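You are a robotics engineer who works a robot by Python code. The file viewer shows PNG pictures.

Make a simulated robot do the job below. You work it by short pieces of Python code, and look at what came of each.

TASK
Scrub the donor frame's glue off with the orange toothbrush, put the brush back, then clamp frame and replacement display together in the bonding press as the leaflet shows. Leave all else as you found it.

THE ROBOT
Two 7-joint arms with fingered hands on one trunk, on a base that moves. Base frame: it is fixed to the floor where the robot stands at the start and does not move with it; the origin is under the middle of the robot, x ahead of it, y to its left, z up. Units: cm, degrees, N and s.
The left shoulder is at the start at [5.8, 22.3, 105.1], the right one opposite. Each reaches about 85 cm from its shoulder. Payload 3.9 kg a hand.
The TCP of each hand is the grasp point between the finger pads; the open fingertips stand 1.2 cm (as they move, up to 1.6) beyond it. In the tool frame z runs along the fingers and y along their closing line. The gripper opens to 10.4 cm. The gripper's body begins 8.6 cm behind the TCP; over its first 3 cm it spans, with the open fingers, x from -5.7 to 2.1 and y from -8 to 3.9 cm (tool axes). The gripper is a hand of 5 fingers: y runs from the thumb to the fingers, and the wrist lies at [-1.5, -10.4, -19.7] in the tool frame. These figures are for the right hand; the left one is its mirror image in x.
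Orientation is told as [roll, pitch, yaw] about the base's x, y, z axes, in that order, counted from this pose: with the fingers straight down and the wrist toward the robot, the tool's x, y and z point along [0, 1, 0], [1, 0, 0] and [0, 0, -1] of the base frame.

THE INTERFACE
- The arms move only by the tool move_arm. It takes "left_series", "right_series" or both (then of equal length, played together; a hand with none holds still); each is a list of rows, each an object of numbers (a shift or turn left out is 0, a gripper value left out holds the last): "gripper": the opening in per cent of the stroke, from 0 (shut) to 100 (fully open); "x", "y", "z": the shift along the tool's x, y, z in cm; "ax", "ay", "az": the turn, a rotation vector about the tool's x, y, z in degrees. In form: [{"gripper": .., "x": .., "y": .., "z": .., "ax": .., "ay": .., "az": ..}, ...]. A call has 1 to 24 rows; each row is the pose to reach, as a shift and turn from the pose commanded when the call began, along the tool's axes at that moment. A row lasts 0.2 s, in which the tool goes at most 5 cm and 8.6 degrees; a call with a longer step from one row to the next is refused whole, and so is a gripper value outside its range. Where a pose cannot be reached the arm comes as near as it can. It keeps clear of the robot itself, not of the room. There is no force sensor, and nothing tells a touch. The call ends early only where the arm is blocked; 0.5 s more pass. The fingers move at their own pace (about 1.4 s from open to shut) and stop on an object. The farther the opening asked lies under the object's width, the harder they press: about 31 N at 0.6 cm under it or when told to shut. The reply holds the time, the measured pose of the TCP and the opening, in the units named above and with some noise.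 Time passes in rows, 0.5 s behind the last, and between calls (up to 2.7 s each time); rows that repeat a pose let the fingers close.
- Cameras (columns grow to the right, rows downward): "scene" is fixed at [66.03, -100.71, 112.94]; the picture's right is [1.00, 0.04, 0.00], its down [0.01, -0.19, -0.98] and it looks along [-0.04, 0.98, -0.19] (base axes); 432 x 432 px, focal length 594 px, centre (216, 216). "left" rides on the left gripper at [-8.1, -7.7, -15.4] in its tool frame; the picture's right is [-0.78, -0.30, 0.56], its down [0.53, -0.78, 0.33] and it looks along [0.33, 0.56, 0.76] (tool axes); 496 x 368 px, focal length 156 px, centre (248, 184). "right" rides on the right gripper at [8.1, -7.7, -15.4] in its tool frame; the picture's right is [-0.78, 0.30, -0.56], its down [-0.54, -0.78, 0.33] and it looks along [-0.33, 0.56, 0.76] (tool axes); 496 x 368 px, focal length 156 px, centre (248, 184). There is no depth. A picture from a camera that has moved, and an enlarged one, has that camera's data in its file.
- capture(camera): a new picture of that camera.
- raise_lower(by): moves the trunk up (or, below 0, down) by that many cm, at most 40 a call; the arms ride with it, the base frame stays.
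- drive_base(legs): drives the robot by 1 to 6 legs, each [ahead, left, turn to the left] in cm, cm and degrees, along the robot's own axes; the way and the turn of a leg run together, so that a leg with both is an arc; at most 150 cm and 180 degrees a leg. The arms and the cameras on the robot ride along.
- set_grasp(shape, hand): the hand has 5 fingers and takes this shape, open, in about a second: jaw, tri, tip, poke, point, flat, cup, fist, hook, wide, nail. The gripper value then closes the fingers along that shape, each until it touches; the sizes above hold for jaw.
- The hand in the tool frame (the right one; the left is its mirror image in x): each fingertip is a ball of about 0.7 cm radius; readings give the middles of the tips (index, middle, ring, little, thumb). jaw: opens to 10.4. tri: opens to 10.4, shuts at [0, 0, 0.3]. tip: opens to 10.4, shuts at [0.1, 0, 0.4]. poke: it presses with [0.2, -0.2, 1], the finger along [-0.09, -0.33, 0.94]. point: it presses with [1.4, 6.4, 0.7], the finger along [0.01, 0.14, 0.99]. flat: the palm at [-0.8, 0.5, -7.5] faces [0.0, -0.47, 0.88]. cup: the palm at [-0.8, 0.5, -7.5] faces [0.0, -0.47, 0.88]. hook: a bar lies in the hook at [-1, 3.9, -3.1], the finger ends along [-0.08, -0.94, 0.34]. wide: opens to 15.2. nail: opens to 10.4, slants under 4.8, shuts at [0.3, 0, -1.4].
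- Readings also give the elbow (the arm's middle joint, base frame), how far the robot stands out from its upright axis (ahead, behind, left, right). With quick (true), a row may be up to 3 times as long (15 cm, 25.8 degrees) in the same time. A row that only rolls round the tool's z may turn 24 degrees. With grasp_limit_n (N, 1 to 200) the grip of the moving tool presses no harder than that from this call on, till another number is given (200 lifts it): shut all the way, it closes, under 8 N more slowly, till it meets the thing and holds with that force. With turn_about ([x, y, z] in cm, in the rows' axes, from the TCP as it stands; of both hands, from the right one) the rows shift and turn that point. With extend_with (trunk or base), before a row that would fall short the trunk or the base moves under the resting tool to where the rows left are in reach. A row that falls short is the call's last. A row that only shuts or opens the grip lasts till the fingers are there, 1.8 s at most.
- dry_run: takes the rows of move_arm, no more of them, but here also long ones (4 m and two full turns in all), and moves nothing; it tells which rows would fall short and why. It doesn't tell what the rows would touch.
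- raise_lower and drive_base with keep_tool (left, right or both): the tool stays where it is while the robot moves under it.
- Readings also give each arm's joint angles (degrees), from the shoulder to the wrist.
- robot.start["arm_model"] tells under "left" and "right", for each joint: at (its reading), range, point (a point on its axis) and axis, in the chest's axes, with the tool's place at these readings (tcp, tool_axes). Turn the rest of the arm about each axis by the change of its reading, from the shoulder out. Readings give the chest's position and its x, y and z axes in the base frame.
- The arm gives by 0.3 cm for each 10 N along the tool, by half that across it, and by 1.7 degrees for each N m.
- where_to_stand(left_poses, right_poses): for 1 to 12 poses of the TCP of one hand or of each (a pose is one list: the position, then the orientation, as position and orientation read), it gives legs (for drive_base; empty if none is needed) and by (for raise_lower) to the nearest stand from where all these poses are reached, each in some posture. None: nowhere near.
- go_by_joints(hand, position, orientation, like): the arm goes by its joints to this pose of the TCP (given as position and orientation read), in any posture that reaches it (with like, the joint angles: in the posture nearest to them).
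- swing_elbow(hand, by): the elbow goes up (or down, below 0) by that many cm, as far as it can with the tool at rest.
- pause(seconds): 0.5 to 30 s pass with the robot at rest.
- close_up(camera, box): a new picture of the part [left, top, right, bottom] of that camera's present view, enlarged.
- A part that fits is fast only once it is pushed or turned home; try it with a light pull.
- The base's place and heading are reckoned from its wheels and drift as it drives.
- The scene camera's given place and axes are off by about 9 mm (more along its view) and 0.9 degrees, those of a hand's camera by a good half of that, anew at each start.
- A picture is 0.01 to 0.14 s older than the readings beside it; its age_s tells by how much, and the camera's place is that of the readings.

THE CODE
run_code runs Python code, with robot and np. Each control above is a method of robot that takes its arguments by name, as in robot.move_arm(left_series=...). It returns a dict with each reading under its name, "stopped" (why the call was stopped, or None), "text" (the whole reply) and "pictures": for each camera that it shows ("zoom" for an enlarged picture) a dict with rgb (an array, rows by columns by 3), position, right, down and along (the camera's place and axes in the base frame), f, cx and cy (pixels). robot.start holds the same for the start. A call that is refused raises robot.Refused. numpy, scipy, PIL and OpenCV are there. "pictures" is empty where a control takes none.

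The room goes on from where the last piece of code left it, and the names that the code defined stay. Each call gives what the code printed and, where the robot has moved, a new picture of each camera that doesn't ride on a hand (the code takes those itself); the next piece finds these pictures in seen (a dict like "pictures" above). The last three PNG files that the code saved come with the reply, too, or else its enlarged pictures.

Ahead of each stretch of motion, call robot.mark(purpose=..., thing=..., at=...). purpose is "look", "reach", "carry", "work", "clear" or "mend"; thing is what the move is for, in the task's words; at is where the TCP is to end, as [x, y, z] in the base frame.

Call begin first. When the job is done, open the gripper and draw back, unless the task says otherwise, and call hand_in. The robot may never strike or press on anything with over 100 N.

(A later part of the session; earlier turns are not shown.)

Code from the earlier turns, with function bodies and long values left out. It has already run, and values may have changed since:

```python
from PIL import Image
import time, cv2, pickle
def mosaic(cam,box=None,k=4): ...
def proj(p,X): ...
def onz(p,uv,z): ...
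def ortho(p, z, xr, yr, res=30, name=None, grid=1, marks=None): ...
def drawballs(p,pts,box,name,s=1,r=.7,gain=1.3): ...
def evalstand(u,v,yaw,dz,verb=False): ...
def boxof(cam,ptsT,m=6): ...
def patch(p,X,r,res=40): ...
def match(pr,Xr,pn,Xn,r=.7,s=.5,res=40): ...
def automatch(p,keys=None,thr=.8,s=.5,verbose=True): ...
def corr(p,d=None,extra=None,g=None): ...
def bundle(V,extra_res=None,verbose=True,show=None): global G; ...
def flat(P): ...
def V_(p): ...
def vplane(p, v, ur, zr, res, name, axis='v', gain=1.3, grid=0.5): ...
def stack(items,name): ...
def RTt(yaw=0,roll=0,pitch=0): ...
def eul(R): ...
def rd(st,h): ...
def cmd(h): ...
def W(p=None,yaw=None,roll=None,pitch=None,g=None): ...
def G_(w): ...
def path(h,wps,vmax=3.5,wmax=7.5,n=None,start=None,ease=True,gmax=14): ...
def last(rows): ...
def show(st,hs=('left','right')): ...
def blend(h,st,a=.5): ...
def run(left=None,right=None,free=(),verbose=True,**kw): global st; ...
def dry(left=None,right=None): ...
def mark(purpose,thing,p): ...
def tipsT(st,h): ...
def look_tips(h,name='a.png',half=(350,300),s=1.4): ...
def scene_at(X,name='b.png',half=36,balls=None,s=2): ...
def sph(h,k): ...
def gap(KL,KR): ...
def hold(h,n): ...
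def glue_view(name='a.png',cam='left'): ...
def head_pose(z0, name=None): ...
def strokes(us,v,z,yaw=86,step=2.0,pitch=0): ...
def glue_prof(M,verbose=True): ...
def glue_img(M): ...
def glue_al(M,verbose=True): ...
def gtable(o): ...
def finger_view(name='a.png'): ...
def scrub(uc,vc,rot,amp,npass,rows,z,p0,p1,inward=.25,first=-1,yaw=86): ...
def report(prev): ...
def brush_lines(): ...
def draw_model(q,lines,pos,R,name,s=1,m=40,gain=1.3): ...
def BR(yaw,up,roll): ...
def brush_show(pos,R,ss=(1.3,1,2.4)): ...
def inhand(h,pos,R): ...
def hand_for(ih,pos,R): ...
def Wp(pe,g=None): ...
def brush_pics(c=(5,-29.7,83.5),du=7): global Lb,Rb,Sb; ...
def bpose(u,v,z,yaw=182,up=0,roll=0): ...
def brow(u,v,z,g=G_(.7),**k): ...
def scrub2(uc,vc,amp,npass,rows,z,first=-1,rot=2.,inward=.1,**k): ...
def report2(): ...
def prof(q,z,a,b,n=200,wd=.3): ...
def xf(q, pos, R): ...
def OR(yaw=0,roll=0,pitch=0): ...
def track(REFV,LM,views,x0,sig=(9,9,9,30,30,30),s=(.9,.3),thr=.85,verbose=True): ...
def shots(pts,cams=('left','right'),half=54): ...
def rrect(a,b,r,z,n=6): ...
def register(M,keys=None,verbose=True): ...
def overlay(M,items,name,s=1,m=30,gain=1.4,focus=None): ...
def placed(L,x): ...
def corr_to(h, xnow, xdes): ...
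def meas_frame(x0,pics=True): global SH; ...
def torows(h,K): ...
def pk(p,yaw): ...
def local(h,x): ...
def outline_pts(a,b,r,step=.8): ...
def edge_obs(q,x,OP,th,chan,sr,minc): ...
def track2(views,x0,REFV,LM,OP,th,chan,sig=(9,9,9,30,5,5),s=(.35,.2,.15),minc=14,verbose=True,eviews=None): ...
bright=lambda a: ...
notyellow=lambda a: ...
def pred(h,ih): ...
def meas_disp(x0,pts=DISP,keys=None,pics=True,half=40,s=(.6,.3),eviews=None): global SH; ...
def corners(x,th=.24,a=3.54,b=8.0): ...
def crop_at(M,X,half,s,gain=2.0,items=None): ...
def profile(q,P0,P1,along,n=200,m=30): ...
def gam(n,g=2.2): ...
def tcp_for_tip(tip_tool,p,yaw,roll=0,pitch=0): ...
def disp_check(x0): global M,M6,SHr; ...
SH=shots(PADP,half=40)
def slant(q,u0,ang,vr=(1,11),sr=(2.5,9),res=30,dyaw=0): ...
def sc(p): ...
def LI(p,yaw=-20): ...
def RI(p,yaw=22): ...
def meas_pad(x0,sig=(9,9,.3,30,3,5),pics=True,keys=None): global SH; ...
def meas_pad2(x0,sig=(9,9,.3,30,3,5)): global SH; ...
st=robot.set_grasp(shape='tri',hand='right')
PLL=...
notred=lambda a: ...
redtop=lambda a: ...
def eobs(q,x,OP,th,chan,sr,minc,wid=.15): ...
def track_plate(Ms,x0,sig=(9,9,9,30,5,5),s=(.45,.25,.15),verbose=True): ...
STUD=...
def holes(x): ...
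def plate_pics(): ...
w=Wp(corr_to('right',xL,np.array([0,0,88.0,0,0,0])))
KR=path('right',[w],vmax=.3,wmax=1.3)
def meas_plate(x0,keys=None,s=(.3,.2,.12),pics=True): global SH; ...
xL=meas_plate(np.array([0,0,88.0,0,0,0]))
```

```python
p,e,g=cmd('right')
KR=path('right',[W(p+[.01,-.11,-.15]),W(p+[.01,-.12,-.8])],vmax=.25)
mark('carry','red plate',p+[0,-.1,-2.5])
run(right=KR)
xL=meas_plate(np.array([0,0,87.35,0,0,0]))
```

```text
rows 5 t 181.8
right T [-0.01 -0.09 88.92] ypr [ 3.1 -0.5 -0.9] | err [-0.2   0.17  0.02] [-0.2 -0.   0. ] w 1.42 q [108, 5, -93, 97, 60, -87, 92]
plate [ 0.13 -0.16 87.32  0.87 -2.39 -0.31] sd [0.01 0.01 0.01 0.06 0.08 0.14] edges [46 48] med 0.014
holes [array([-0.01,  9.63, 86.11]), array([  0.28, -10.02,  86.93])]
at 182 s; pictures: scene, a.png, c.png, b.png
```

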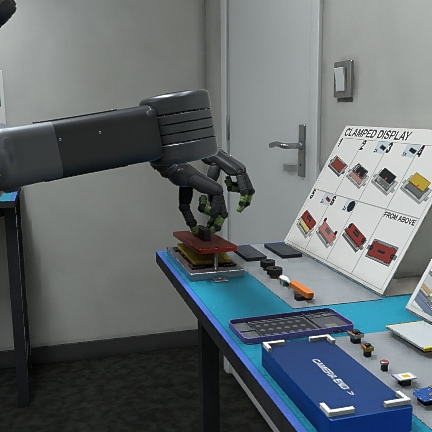

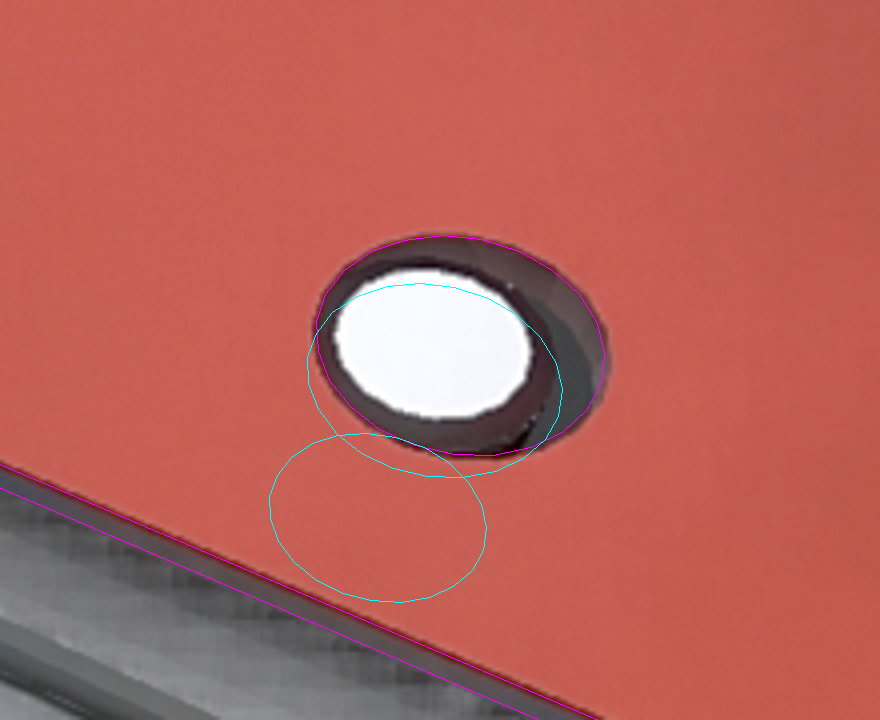

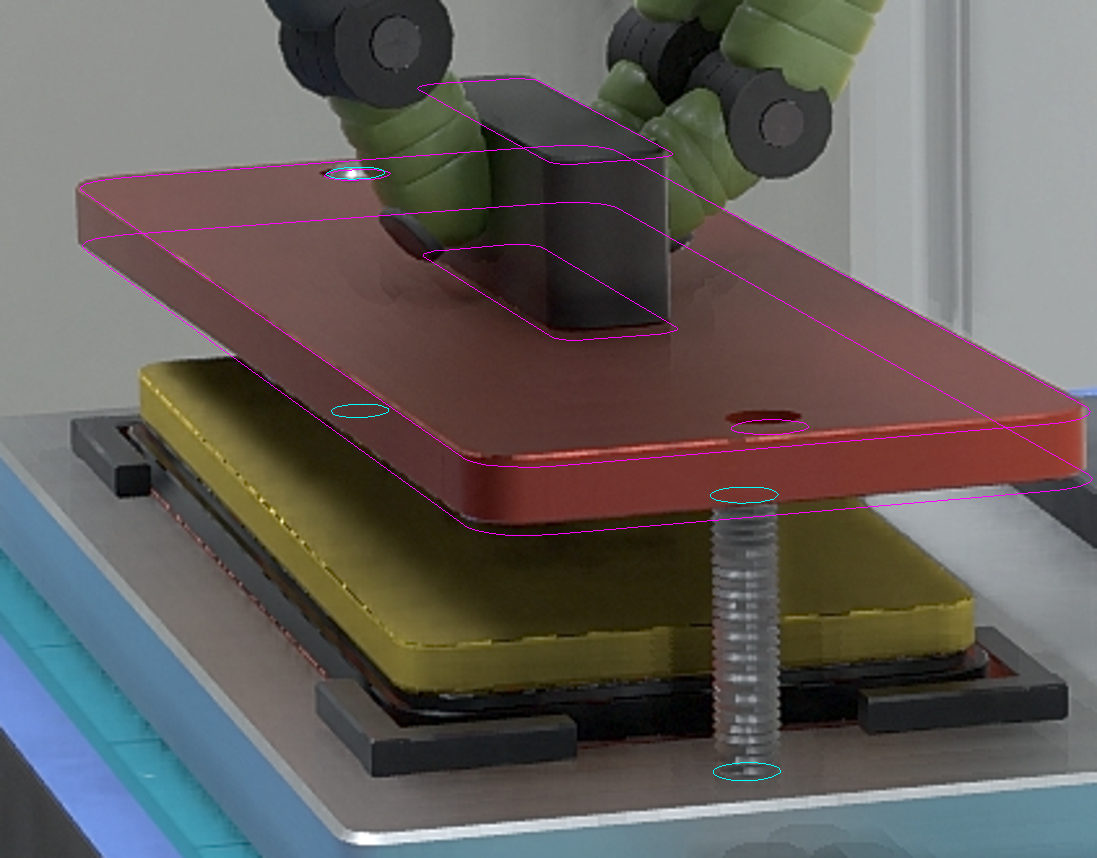

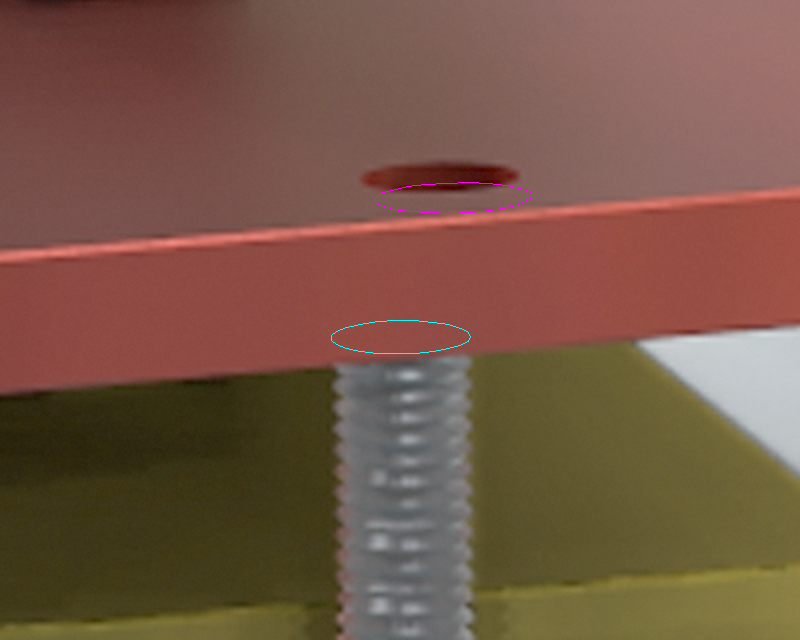

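```python
p,e,g=cmd('right')
KR=path('right',[W(p+[-.16,.02,0],e[0]-.9,e[1]+.3,e[2])],vmax=.1,wmax=.35)
run(right=KR)
xL=meas_plate(np.array([0,-.05,87.25,0,-1,0]),s=(.4,.25,.15,.1))
```

```text
rows 5 t 182.9
right T [-0.02 -0.2  88.74] ypr [ 2.5 -0.1 -1. ] | err [-0.04  0.03 -0.16] [ 0.1  0.1 -0.1] w 1.41 q [108, 5, -93, 98, 60, -87, 92]
plate [ 0.12 -0.18 87.2   0.16  0.63 -0.4 ] sd [0.01 0.01 0.01 0.06 0.09 0.15] edges [46 50] med 0.012
holes [array([ 0.09,  9.66, 86.51]), array([  0.15, -10.  ,  86.29])]
at 183 s; pictures: scene, a.png, c.png, b.png
```

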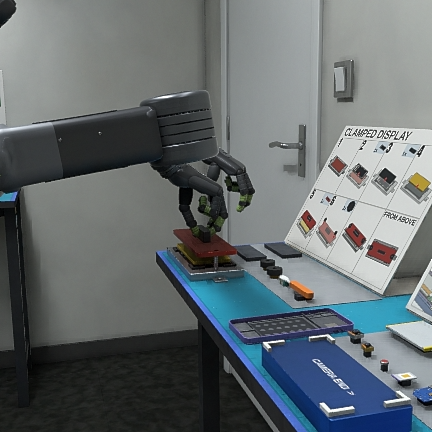

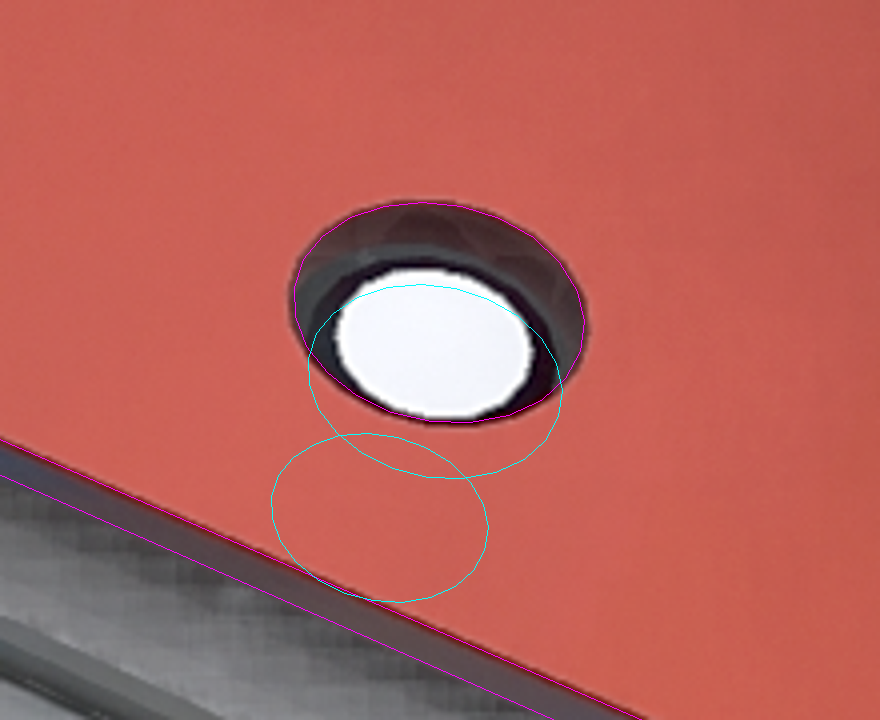

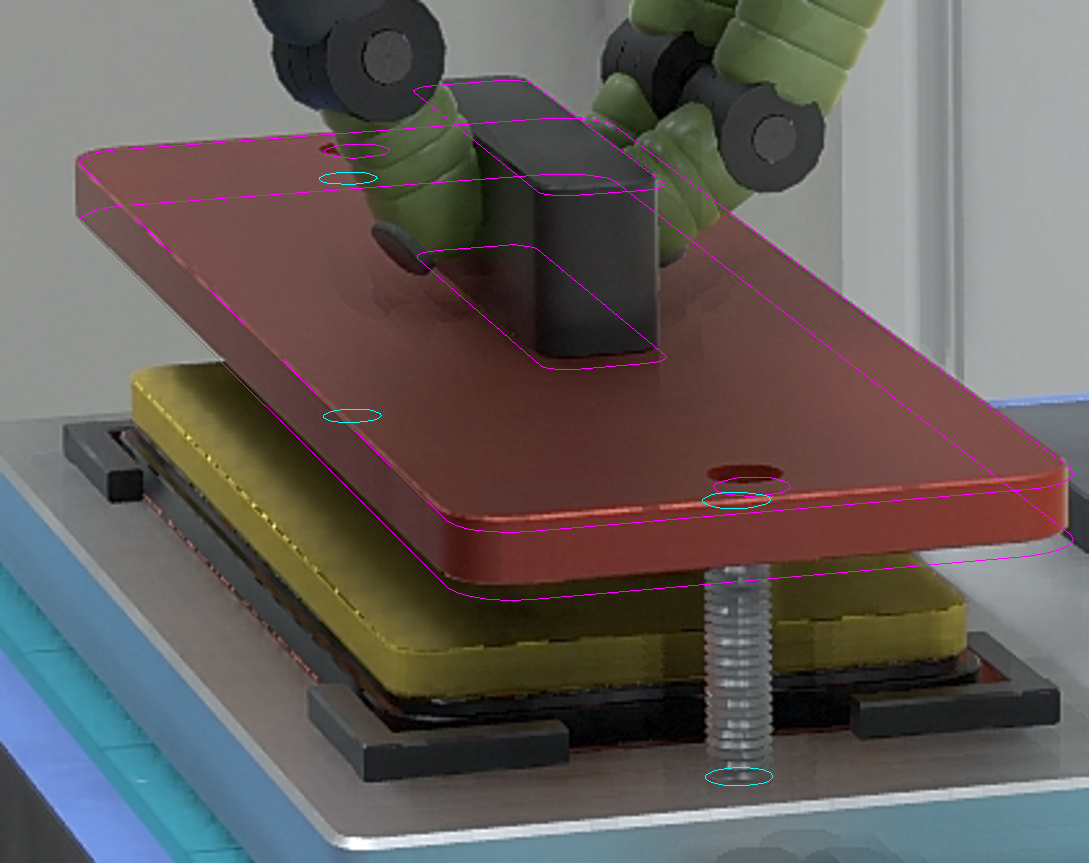

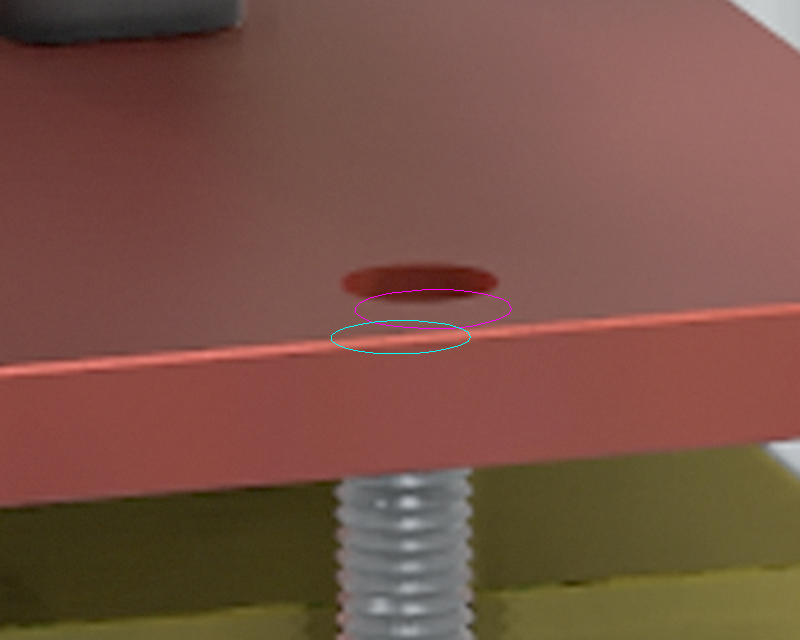

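```python
p,e,g=cmd('right')
KR=path('right',[W(p+[-.08,.06,-.5]),W(p+[-.1,.08,-1.8])],vmax=.45)
run(right=KR)
xL=meas_plate(np.array([0.03,-.05,85.65,0,0,0]),s=(.25,.15,.1),pics=False)
overlay(SH['scene'],placed(PLL,xL)+STUD,'c.png',2.6)
ML=mosaic('scene',[280,120,432,300],6)
Image.fromarray(ML['rgb']).save('a.png')
```

```text
rows 6 t 184.4
right T [-0.06 -0.17 87.2 ] ypr [ 2.5 -0.1 -1.1] | err [ 0.02 -0.01  0.1 ] [ 0.1  0.1 -0.2] w 1.42 q [107, 5, -94, 98, 58, -87, 94]
plate [-0.04 -0.06 85.64 -0.05 -0.04  0.15] sd [0.   0.01 0.01 0.04 0.07 0.16] edges [45 39] med 0.006
holes [array([-0.04,  9.77, 84.83]), array([-0.05, -9.89, 84.84])]
at 184 s; pictures: scene, c.png, a.png
```

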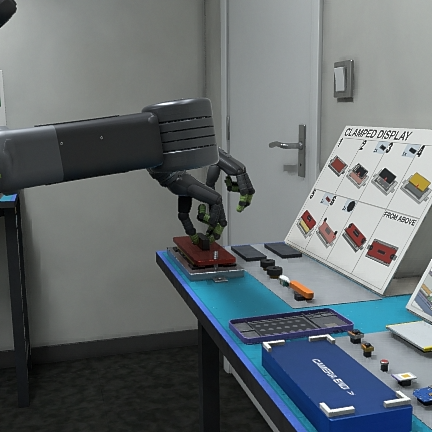

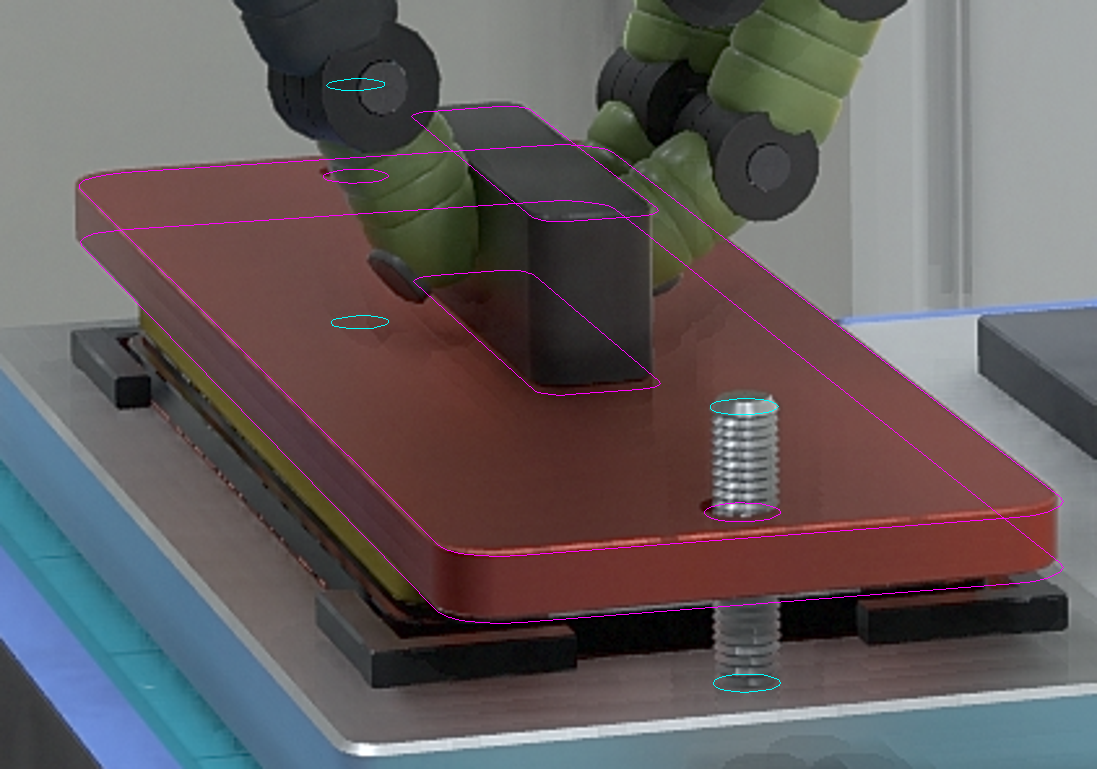

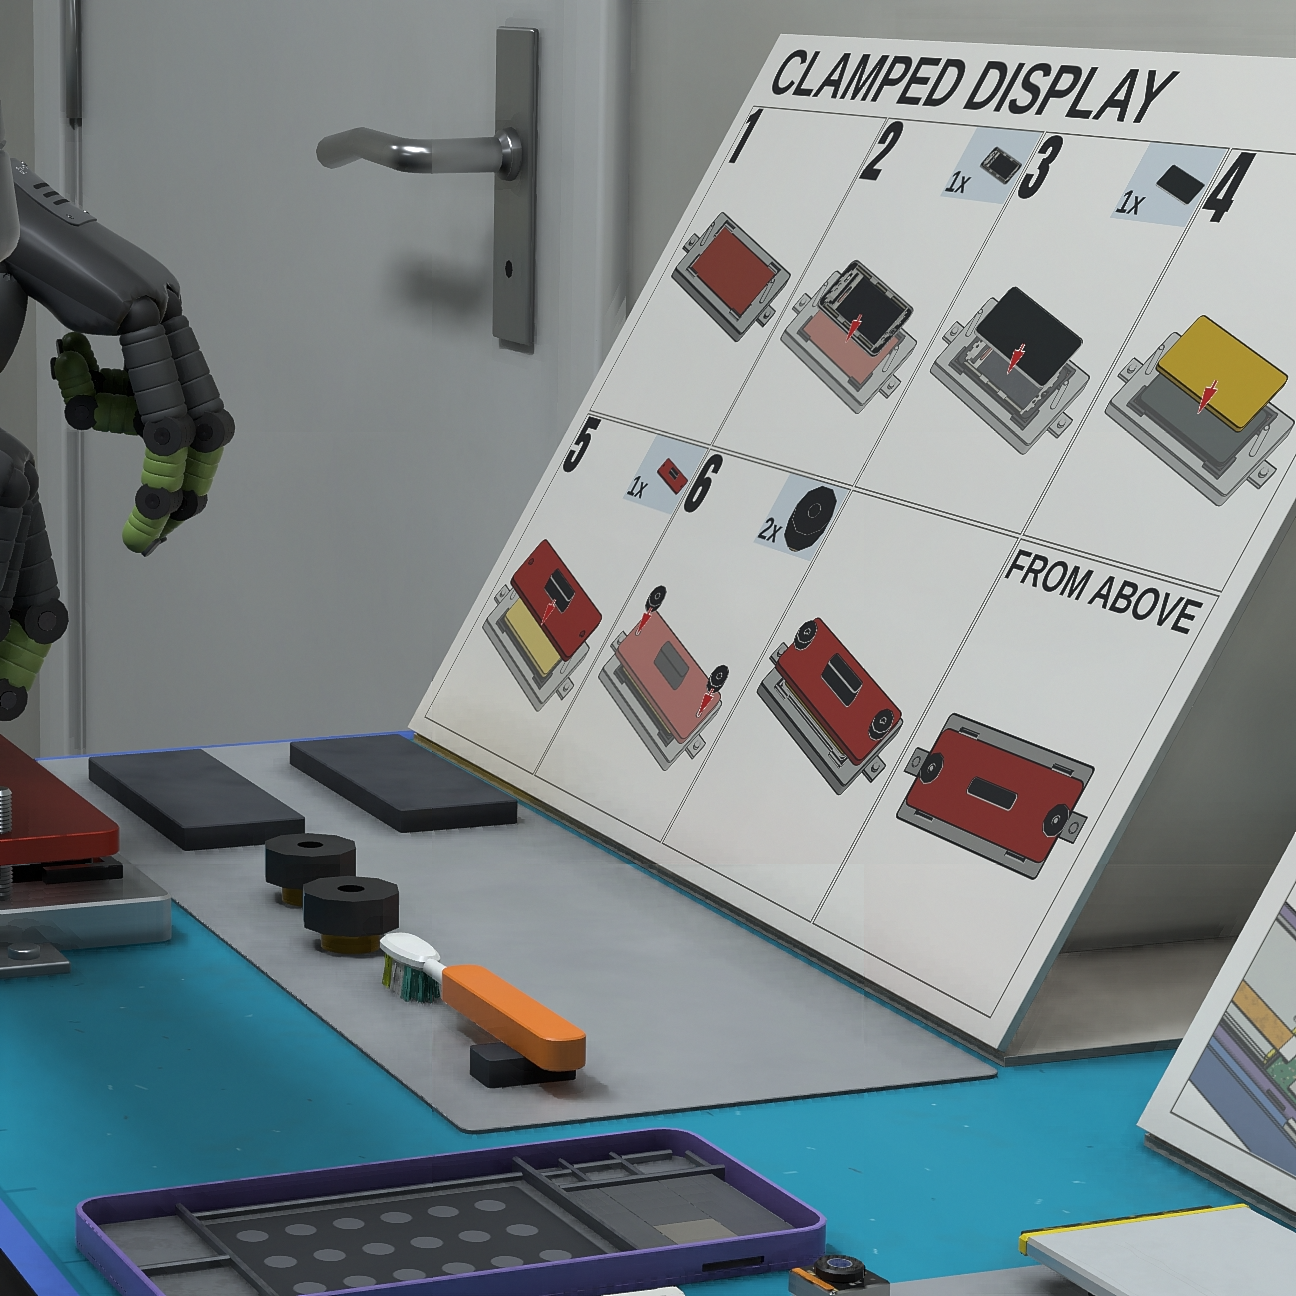

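```python
p,e,g=cmd('right')
KR=path('right',[W(p+[0,0,.1],g=G_(3.6))],gmax=9)
KR+=path('right',[W(p+[.1,-.2,2.4],g=G_(4.4)),W([4,-7,91],14,0,0,G_(4.6)),W([12.5,-22.5,89],45,0,0)],start=last(KR),vmax=3.2)
N1=np.array([10.73,-8.29,84.01]); N2=np.array([10.01,-13.65,84.02])
def nut_tcp(N,yaw,dz=0,oy=.22): return N+[0,0,-.29+dz]-RTt(yaw)@np.array([0,oy,0])
KL=hold('left',7)+path('left',[W([11.3,4,89.5],-22,0,0,G_(4.6)),W(nut_tcp(N1,-12,3.6)+[0,1.2,0],-13),W(nut_tcp(N1,-12,2.0),-12)],vmax=3.2)
print(len(KL),len(KR),gap(KL,KR)); dry(KL,KR)
```

```text
17 16 [5.6 5.6 5.6 5.6 5.6 5.3 5.8 6.8 6.1 5.6 5.2 4.8 4.4 4.2 4.2 2.6 2.3]
every row is in reach
left fingertips at the last pose, as now bent (base frame): [[73.9, 9.8, 85.3], [73.7, 11.6, 85.4], [70.0, 12.8, 91.2], [69.7, 13.8, 91.9], [68.0, 10.0, 85.4]]
right fingertips at the last pose, as now bent (base frame): [[76.9, -0.9, 88.6], [78.4, -1.8, 88.6], [79.1, -4.1, 95.5], [80.1, -4.8, 96.0], [76.4, -3.5, 88.7]]
at 184 s; pictures: scene
```

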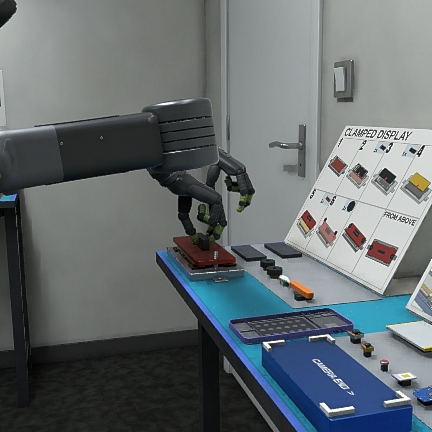

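```python
KR=path('right',[W(p+[0,0,.1],g=G_(3.6))],gmax=9)
KR+=path('right',[W(p+[.1,-.2,2.4],g=G_(4.4)),W([4,-7.5,91],14,0,0,G_(4.6)),W([12,-23.5,89],48,0,0)],start=last(KR),vmax=3.3)
YL=-17
KL=hold('left',7)+path('left',[W([11.3,4,89.5],-24,0,0,G_(4.6)),W(nut_tcp(N1,YL,3.6)+[0,1.2,0],YL-1),W(nut_tcp(N1,YL,2.0),YL)],vmax=3.2)
print(len(KL),len(KR),gap(KL,KR))
mark('reach','knob nuts',KL[-1][:3])
run(left=KL,right=KR)
print(tipsT(st,'left').round(2), st['left_fingertips'])
NP=np.array([[10.4+a,-11+b,83.5] for a in(-5,5) for b in(-7,7)])
SH=shots(NP,half=24)
for c in ('left','right'): register(SH[c])
tt=tipsT(st,'left')[[0,1,4]]
ortho(V_(SH['left']),84.01,[6,15],[-17,-4],60,'a.png',marks=list(tt)+[N1,N2]); ortho(V_(SH['right']),84.01,[6,15],[-17,-4],60,'b.png',marks=[N1,N2])
drawballs(V_(SH['scene']),tt,[0,0,432,432],'c.png',2)
```

```text
17 16 [5.6 5.6 5.6 5.6 5.6 5.3 5.8 6.9 6.5 6.1 5.9 5.9 5.9 6.1 6.4 4.9 4.6]
rows 17 t 189.8
left T [10.44 -8.35 85.83] ypr [-17.1   0.3   0.1] | err [-0.08 -0.12  0.11] [-0.1  0.3  0.1] w 4.45 q [97, 22, -85, 89, 58, -70, 53]
right T [ 11.96 -23.28  88.91] ypr [47.9  0.1 -0.1] | err [-0.04  0.22 -0.09] [-0.1  0.1 -0.1] w 4.43 q [100, 40, -84, 84, 92, -59, -5]
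[[ 13.05 -10.02  85.39]
 [ 13.44  -8.35  85.43]
 [ 10.48  -5.83  91.28]
 [ 10.76  -4.63  92.13]
 [  7.58  -7.47  85.51]] [[-0.83, 2.99, 0.43], [0.88, 2.87, 0.39], [2.45, -0.72, -5.43], [3.68, -0.81, -6.28], [0.0, -2.99, 0.33]]
nut1 [-0.13  0.04] 0.99; nut2 [-0.13  0.04] 1.00
  E [ 0.08 -0.    0.02  0.   -0.11 -0.04] res 0.2
nut1 [-0.02 -0.19] 0.99; nut2 [-0.03 -0.14] 0.99
  E [-0.02  0.04  0.04  0.15  0.01  0.08] res 0.4
at 190 s; pictures: scene, a.png, b.png, c.png
```

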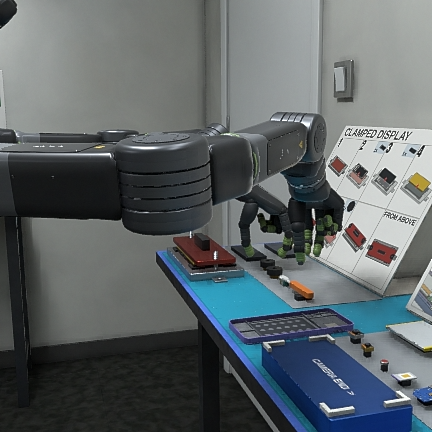

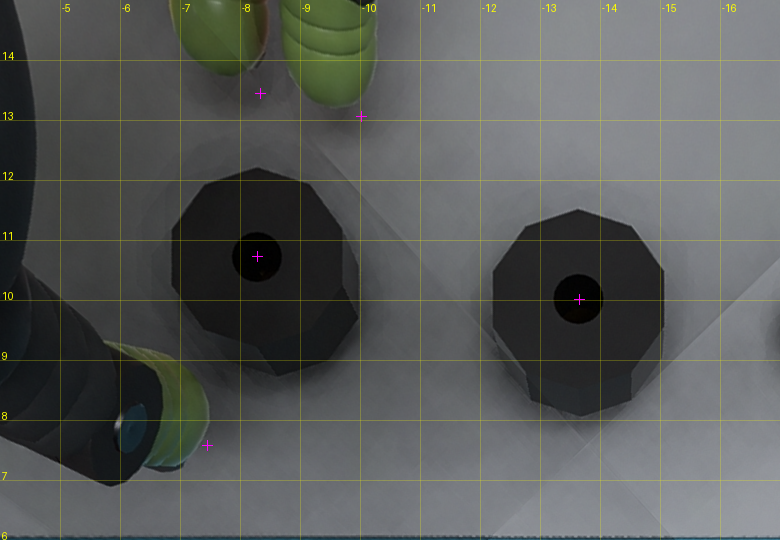

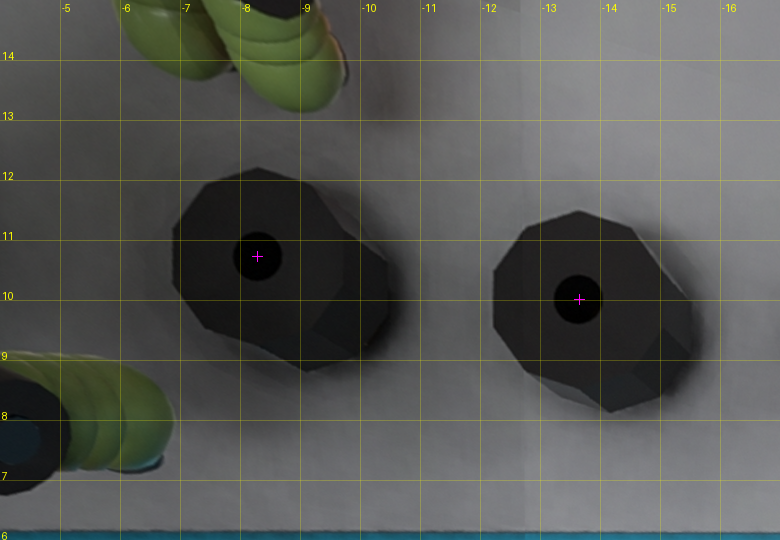

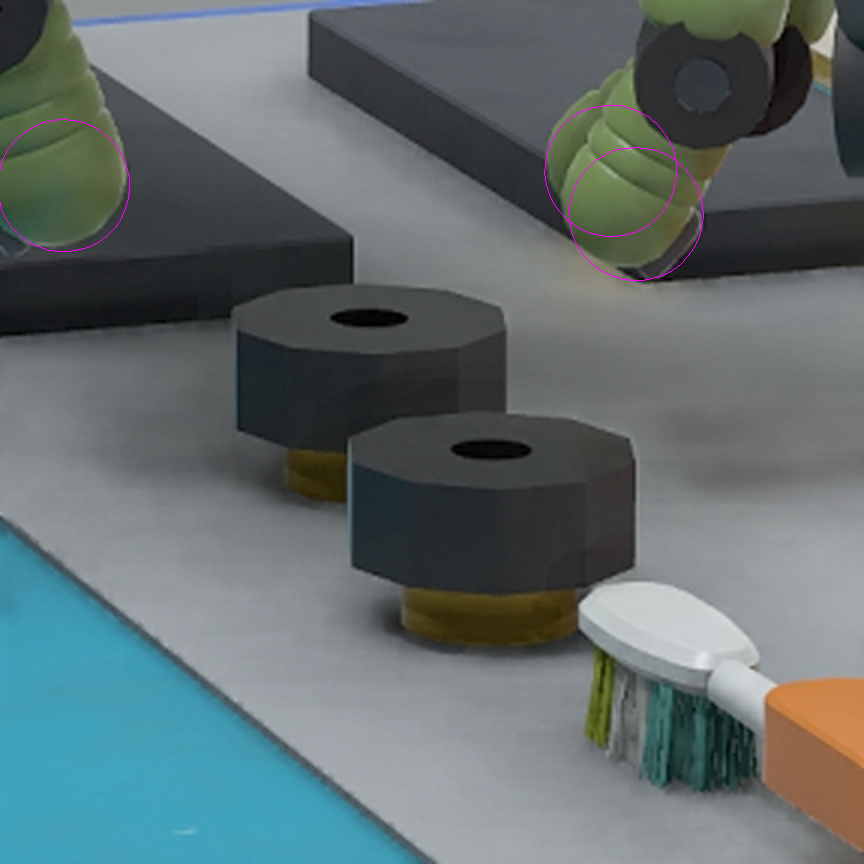

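```python
Pg=nut_tcp(N1,YL,0.03,.15)+[.02,.06,0]
KL=path('left',[W(Pg,YL,0,0,G_(4.2))],vmax=.8)
KL+=path('left',[W(g=G_(2.0))],start=last(KL),gmax=8); KL+=[KL[-1]]
mark('reach','knob nuts',Pg)
run(left=KL,grasp_limit_n=18)
print(tipsT(st,'left')[[0,1,4]].round(2), st['left_fingertips'])
NUTL=[np.array([[1.5*np.cos(t),1.5*np.sin(t),z] for t in np.radians(np.arange(0,361,36))]) for z in (0,-1.15)]+[np.array([[r*np.cos(t),r*np.sin(t),z] for t in np.linspace(0,2*np.pi,30)]) for r,z in ((.41,0),(.9,-1.88))]
SH=shots(NP,half=24)
for c in ('left','right'): register(SH[c],['nut2'])
x=np.r_[N1,0,0,0]
crop_at(SH['left'],N1,(170,150),3,items=placed(NUTL,x)).save('a.png'); crop_at(SH['right'],N1,(130,110),4,items=placed(NUTL,x)).save('b.png'); crop_at(SH['scene'],N1,(200,150),2.4,items=placed(NUTL,x)+placed(NUTL,np.r_[N2,0,0,0])).save('c.png')
```

```text
rows 10 t 192.6
left T [10.71 -8.15 83.77] ypr [-17.1   0.3   0. ] | err [0.11 0.03 0.02] [-0.1  0.3  0. ] w 2.51 q [95, 22, -86, 88, 56, -69, 53]
[[12.29 -9.6  83.38]
 [12.7  -7.88 83.51]
 [ 9.02 -7.61 83.59]] [[-0.92, 1.93, 0.38], [0.84, 1.82, 0.26], [2.49, -0.54, -6.38], [3.62, -0.71, -6.88], [0.02, -1.78, 0.18]]
nut2 [-0.06  0.06] 0.99
nut2 [-0.03 -0.13] 0.99
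at 193 s; pictures: scene, a.png, b.png, c.png
```

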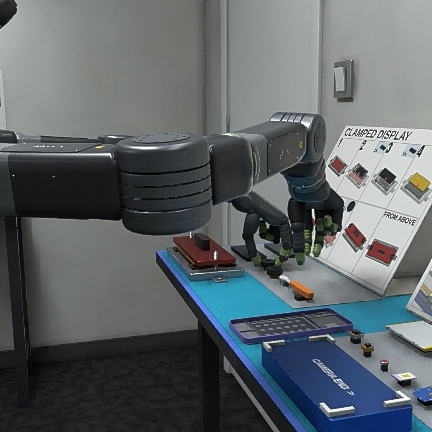

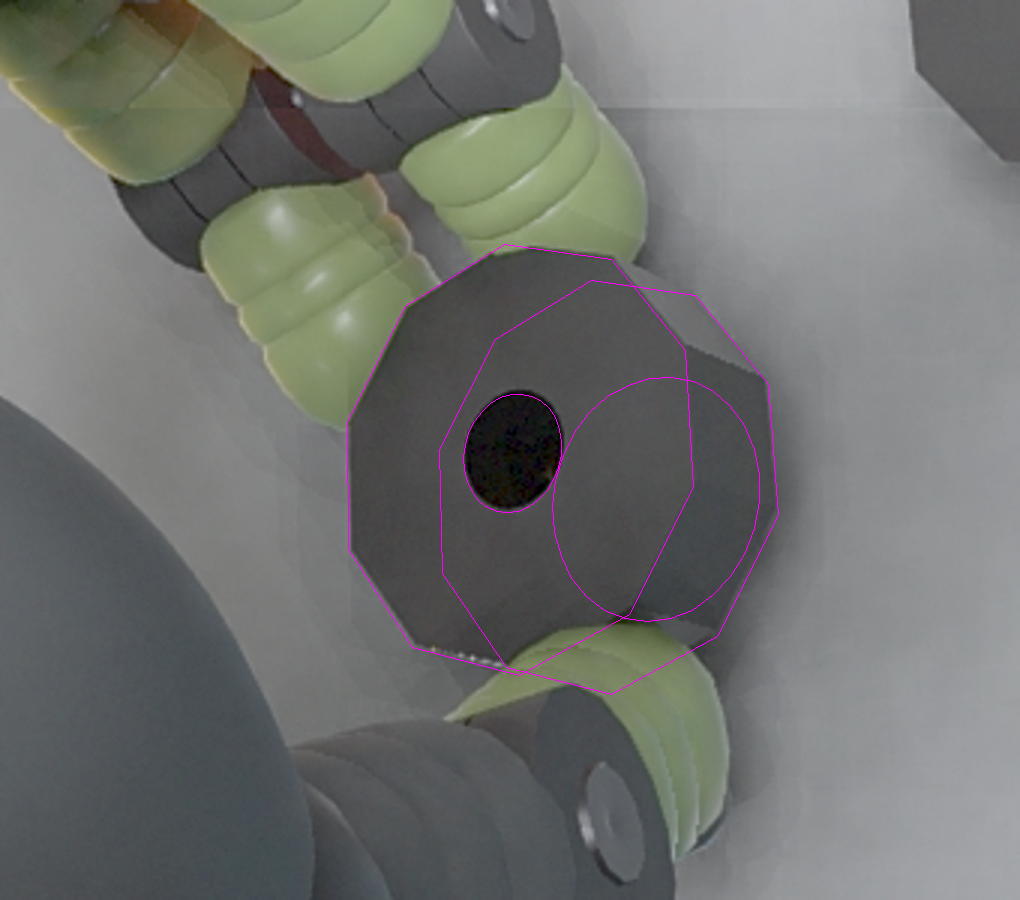

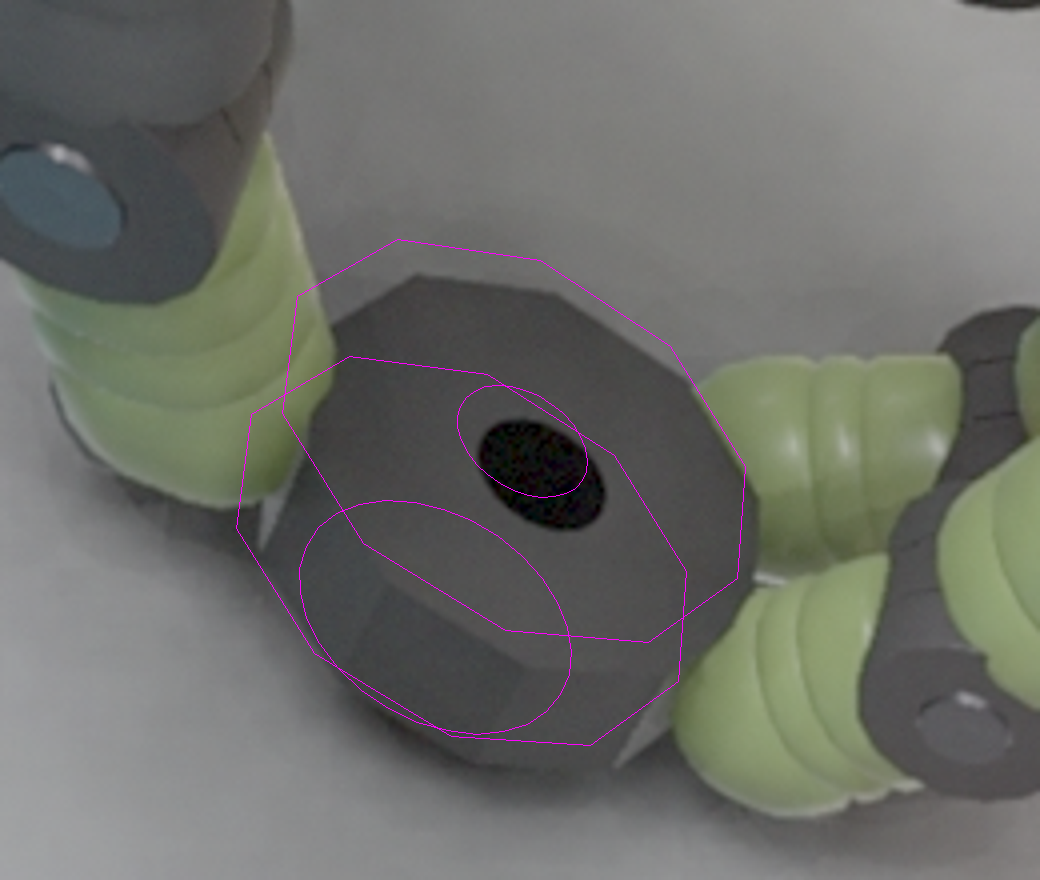

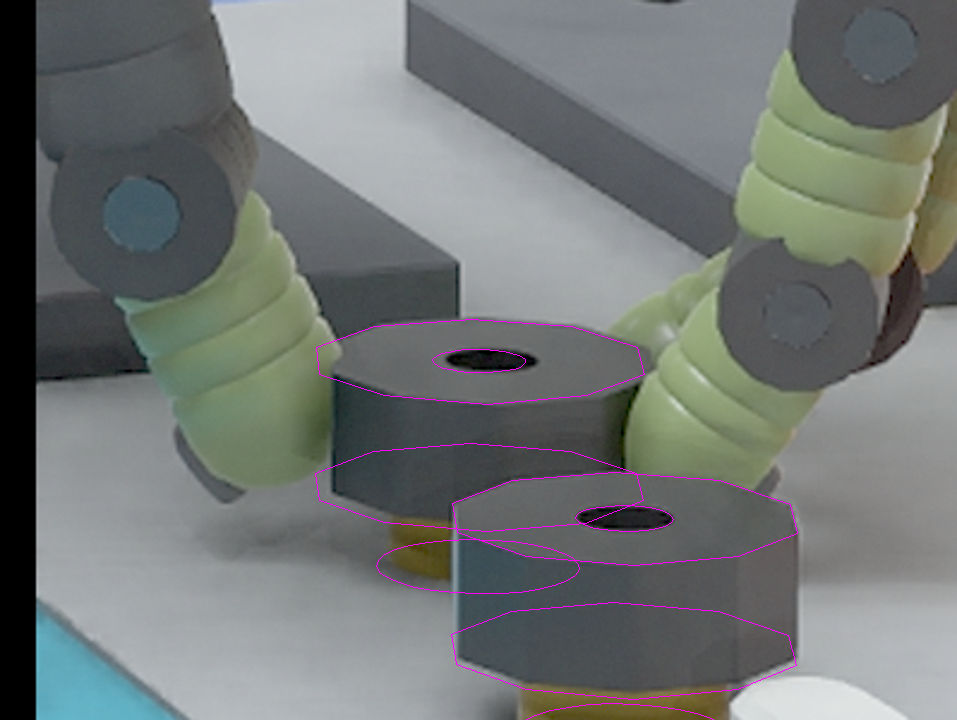

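```python
NH=1.8; NK=1.1
NUTL=[np.array([[1.5*np.cos(t),1.5*np.sin(t),z] for t in np.radians(np.arange(0,361,36))]) for z in (0,-NK)]+[np.array([[r*np.cos(t),r*np.sin(t),z] for t in np.linspace(0,2*np.pi,30)]) for r,z in ((.41,0),(.9,-NH))]
NOP=[(1.5*np.cos(np.radians(18))*np.array([np.cos(t),np.sin(t),0])+o*np.array([-np.sin(t),np.cos(t),0]),np.array([np.cos(t),np.sin(t),0])) for t in np.radians(np.arange(18,360,36)) for o in (-.22,.22)]
def hole_centre(q,X,r=.9):
    # dark blob nearest X on the nut's top
    c=proj(q,np.array(X,float)); s=q['f']/np.linalg.norm(X-q['position'])*r*1.25
    x0,y0=int(c[0]-s),int(c[1]-s); 
    if x0<0 or y0<0: return None
    a=cv2.GaussianBlur(q['rgb'][y0:int(c[1]+s),x0:int(c[0]+s)].astype(np.float32).mean(2),(0,0),1.2)
    if a.size==0: return None
    lo=np.percentile(a,1.5); ring=np.percentile(a,35); m=(a<(lo+ring)/2).astype(np.uint8)
    n,lab,stt,cen=cv2.connectedComponentsWithStats(m)
    if n<2: return None
    k=1+np.argmin([np.linalg.norm(cen[i]-[s,s])+(1e3 if stt[i,4]<20 else 0) for i in range(1,n)])
    return cen[k]+[x0+.5,y0+.5]
def tri_rays(obs,prior=None,ps=None):
    A=[];b=[]
    for q,uv in obs:
        d=q['along']+q['right']*(uv[0]-q['cx'])/q['f']+q['down']*(uv[1]-q['cy'])/q['f']; d/=np.linalg.norm(d); Pm=np.eye(3)-np.outer(d,d)
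        A.append(Pm); b.append(Pm@q['position'])
    A=np.vstack(A); b=np.concatenate(b); X=np.linalg.lstsq(A,b,rcond=None)[0]
    return X,np.linalg.norm((A@X-b).reshape(-1,3),axis=1)
obs=[(V_(SH[c]),hole_centre(V_(SH[c]),N1)) for c in ('left','scene')]
X,res=tri_rays(obs); print(X.round(2),res.round(2))
ihN={'left':inhand('left',X,OR(0,0,0))}; print(ihN['left'][0].round(2))
S1=np.array([0,9.83,86.97]); S2=np.array([0,-9.83,86.98])
def nut_hand(h,top,yaw,roll=0,pitch=0): return np.array(top,float)-RTt(yaw,roll,pitch)@ihN[h][0]
KL=path('left',[W(cmd('left')[0]+[0,.2,2.2]),W([8,-1,90],-5),W(nut_hand('left',S1+[1.2,-.8,NH+1.9],24),24),W(nut_hand('left',S1+[0,0,NH+.7],30),30,0,0)],vmax=3)
YR=54
KR=hold('right',4)+path('right',[W(nut_tcp(N2,YR,4)+[.3,-1.5,0],YR-1),W(nut_tcp(N2,YR,2.0,.15),YR,0,0)],vmax=1.9)
print(len(KL),len(KR),gap(KL,KR)); dry(KL,KR)
```

```text
[10.8  -8.31 84.  ] [0.04 0.04]
[-0.12  0.13 -0.23]
11 12 [ 5.   5.   6.5  8.2  9.5  9.7  9.9 10.  10.1  9.5  8.9  8.8]
every row is in reach
left fingertips at the last pose, as now bent (base frame): [[57.1, 25.1, 88.8], [55.6, 26.2, 88.9], [52.8, 25.4, 95.6], [51.9, 26.1, 96.1], [53.9, 22.9, 89.0]]
right fingertips at the last pose, as now bent (base frame): [[72.0, 8.0, 85.2], [73.6, 7.5, 85.2], [74.1, 3.5, 91.2], [75.2, 3.0, 91.8], [71.0, 2.0, 85.3]]
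at 193 s; pictures: scene
```

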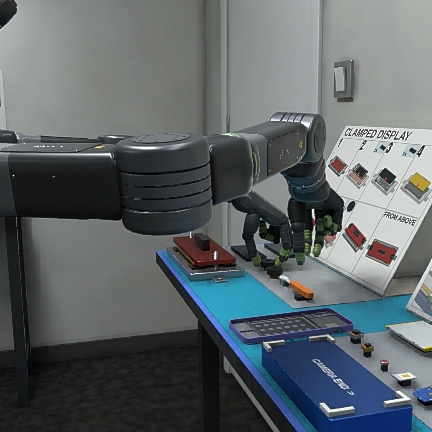

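```python
mark('carry','knob nuts',KL[-1][:3])
run(left=KL,right=KR)
print(tipsT(st,'right')[[0,1,4]].round(2), st['right_fingertips'])
Mr=mosaic('right',boxof('right',np.array([[10+a,-13.6+b,83.5] for a in(-5,5) for b in(-6,6)])),6); qr=V_(Mr)
c=hole_centre(qr,N2); print('nut2 by right cam',onz(qr,c,84.02))
tt=tipsT(st,'right')[[0,1,4]]
ortho(qr,84.01,[5,15],[-21,-8],60,'a.png',marks=list(tt)+[N2])
Ms=scene_at(N2,'b.png',half=24,balls=tt)
```

```text
rows 12 t 196.0
left T [-0.1   9.72 89.14] ypr [30.2  0.  -0.2] | err [ 0.07 -0.15 -0.1 ] [ 0.2  0.  -0.2] w 2.23 q [100, 44, -83, 120, 57, -104, 99]
right T [  9.78 -13.69  85.58] ypr [53.7 -0.1  0.1] | err [-0.15  0.08 -0.15] [-0.3 -0.1  0.1] w 4.43 q [98, 30, -87, 84, 88, -55, 1]
[[ 10.8  -10.77  85.19]
 [ 12.28 -11.8   85.21]
 [  7.88 -16.1   85.28]] [[0.9, 2.96, 0.38], [-0.9, 3.0, 0.36], [-2.61, -0.68, -5.69], [-3.67, -0.87, -6.21], [0.1, -3.07, 0.31]]
nut2 by right cam [ 10.00454069 -13.6935448   84.02      ]
at 196 s; pictures: scene, a.png, b.png
```

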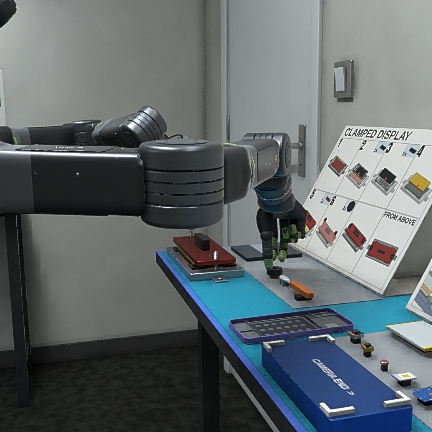

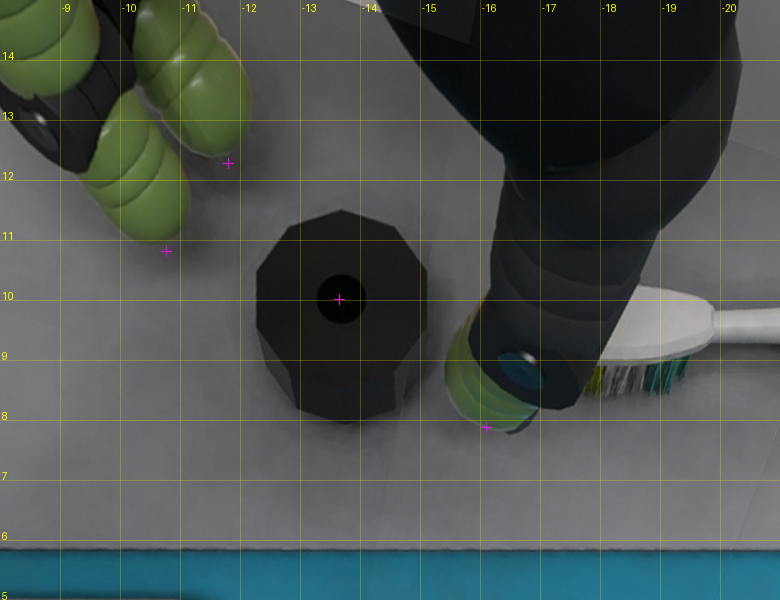

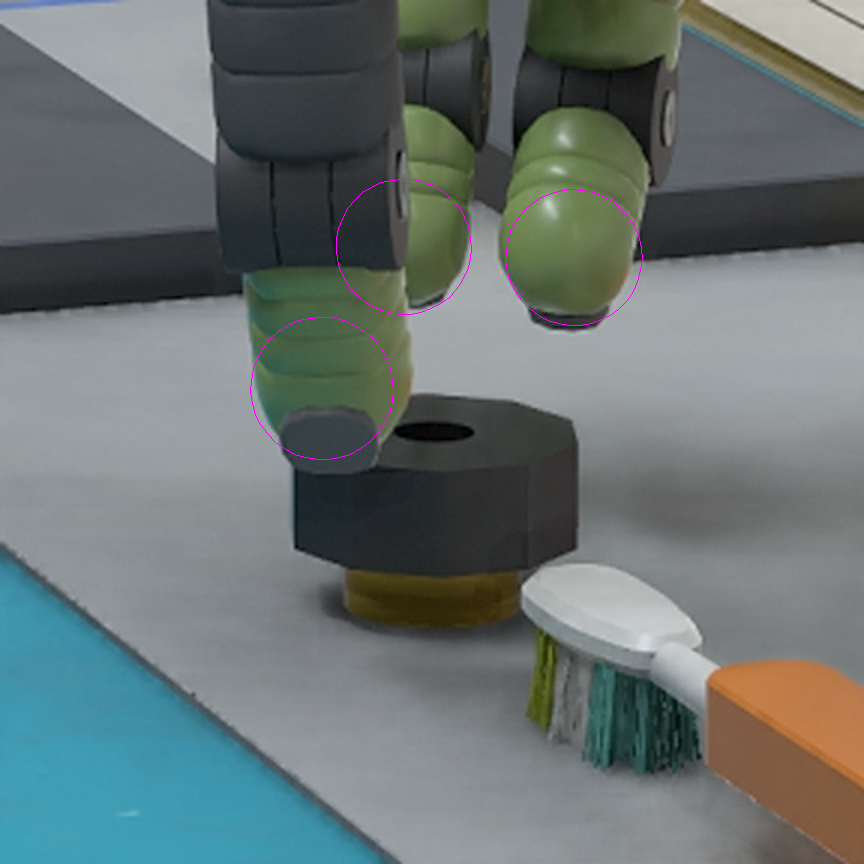

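```python
print(st['left_fingertips'])
xn=pred('left',ihN['left']); print(xn.round(2))
Ml=mosaic('left',boxof('left',np.array([[a,9.83+b,z] for a in(-4,4) for b in(-5,5) for z in (85.6,90)])),6)
crop_at(Ml,xn[:3]-[0,0,1],(250,220),2,items=placed(NUTL,xn)+STUD).save('a.png')
Ms=scene_at(xn[:3]-[0,0,1],None,half=18); crop_at(Ms,xn[:3]-[0,0,1],(200,200),2.2,items=placed(NUTL,xn)+STUD).save('b.png')
```

```text
[[-0.93, 1.94, 0.35], [0.79, 1.8, 0.23], [2.51, -0.37, -6.66], [3.74, -0.46, -7.04], [0.0, -1.89, 0.37]]
[ 0.07  9.68 89.37 47.3  -0.19 -0.46]
at 196 s; pictures: a.png, b.png
```

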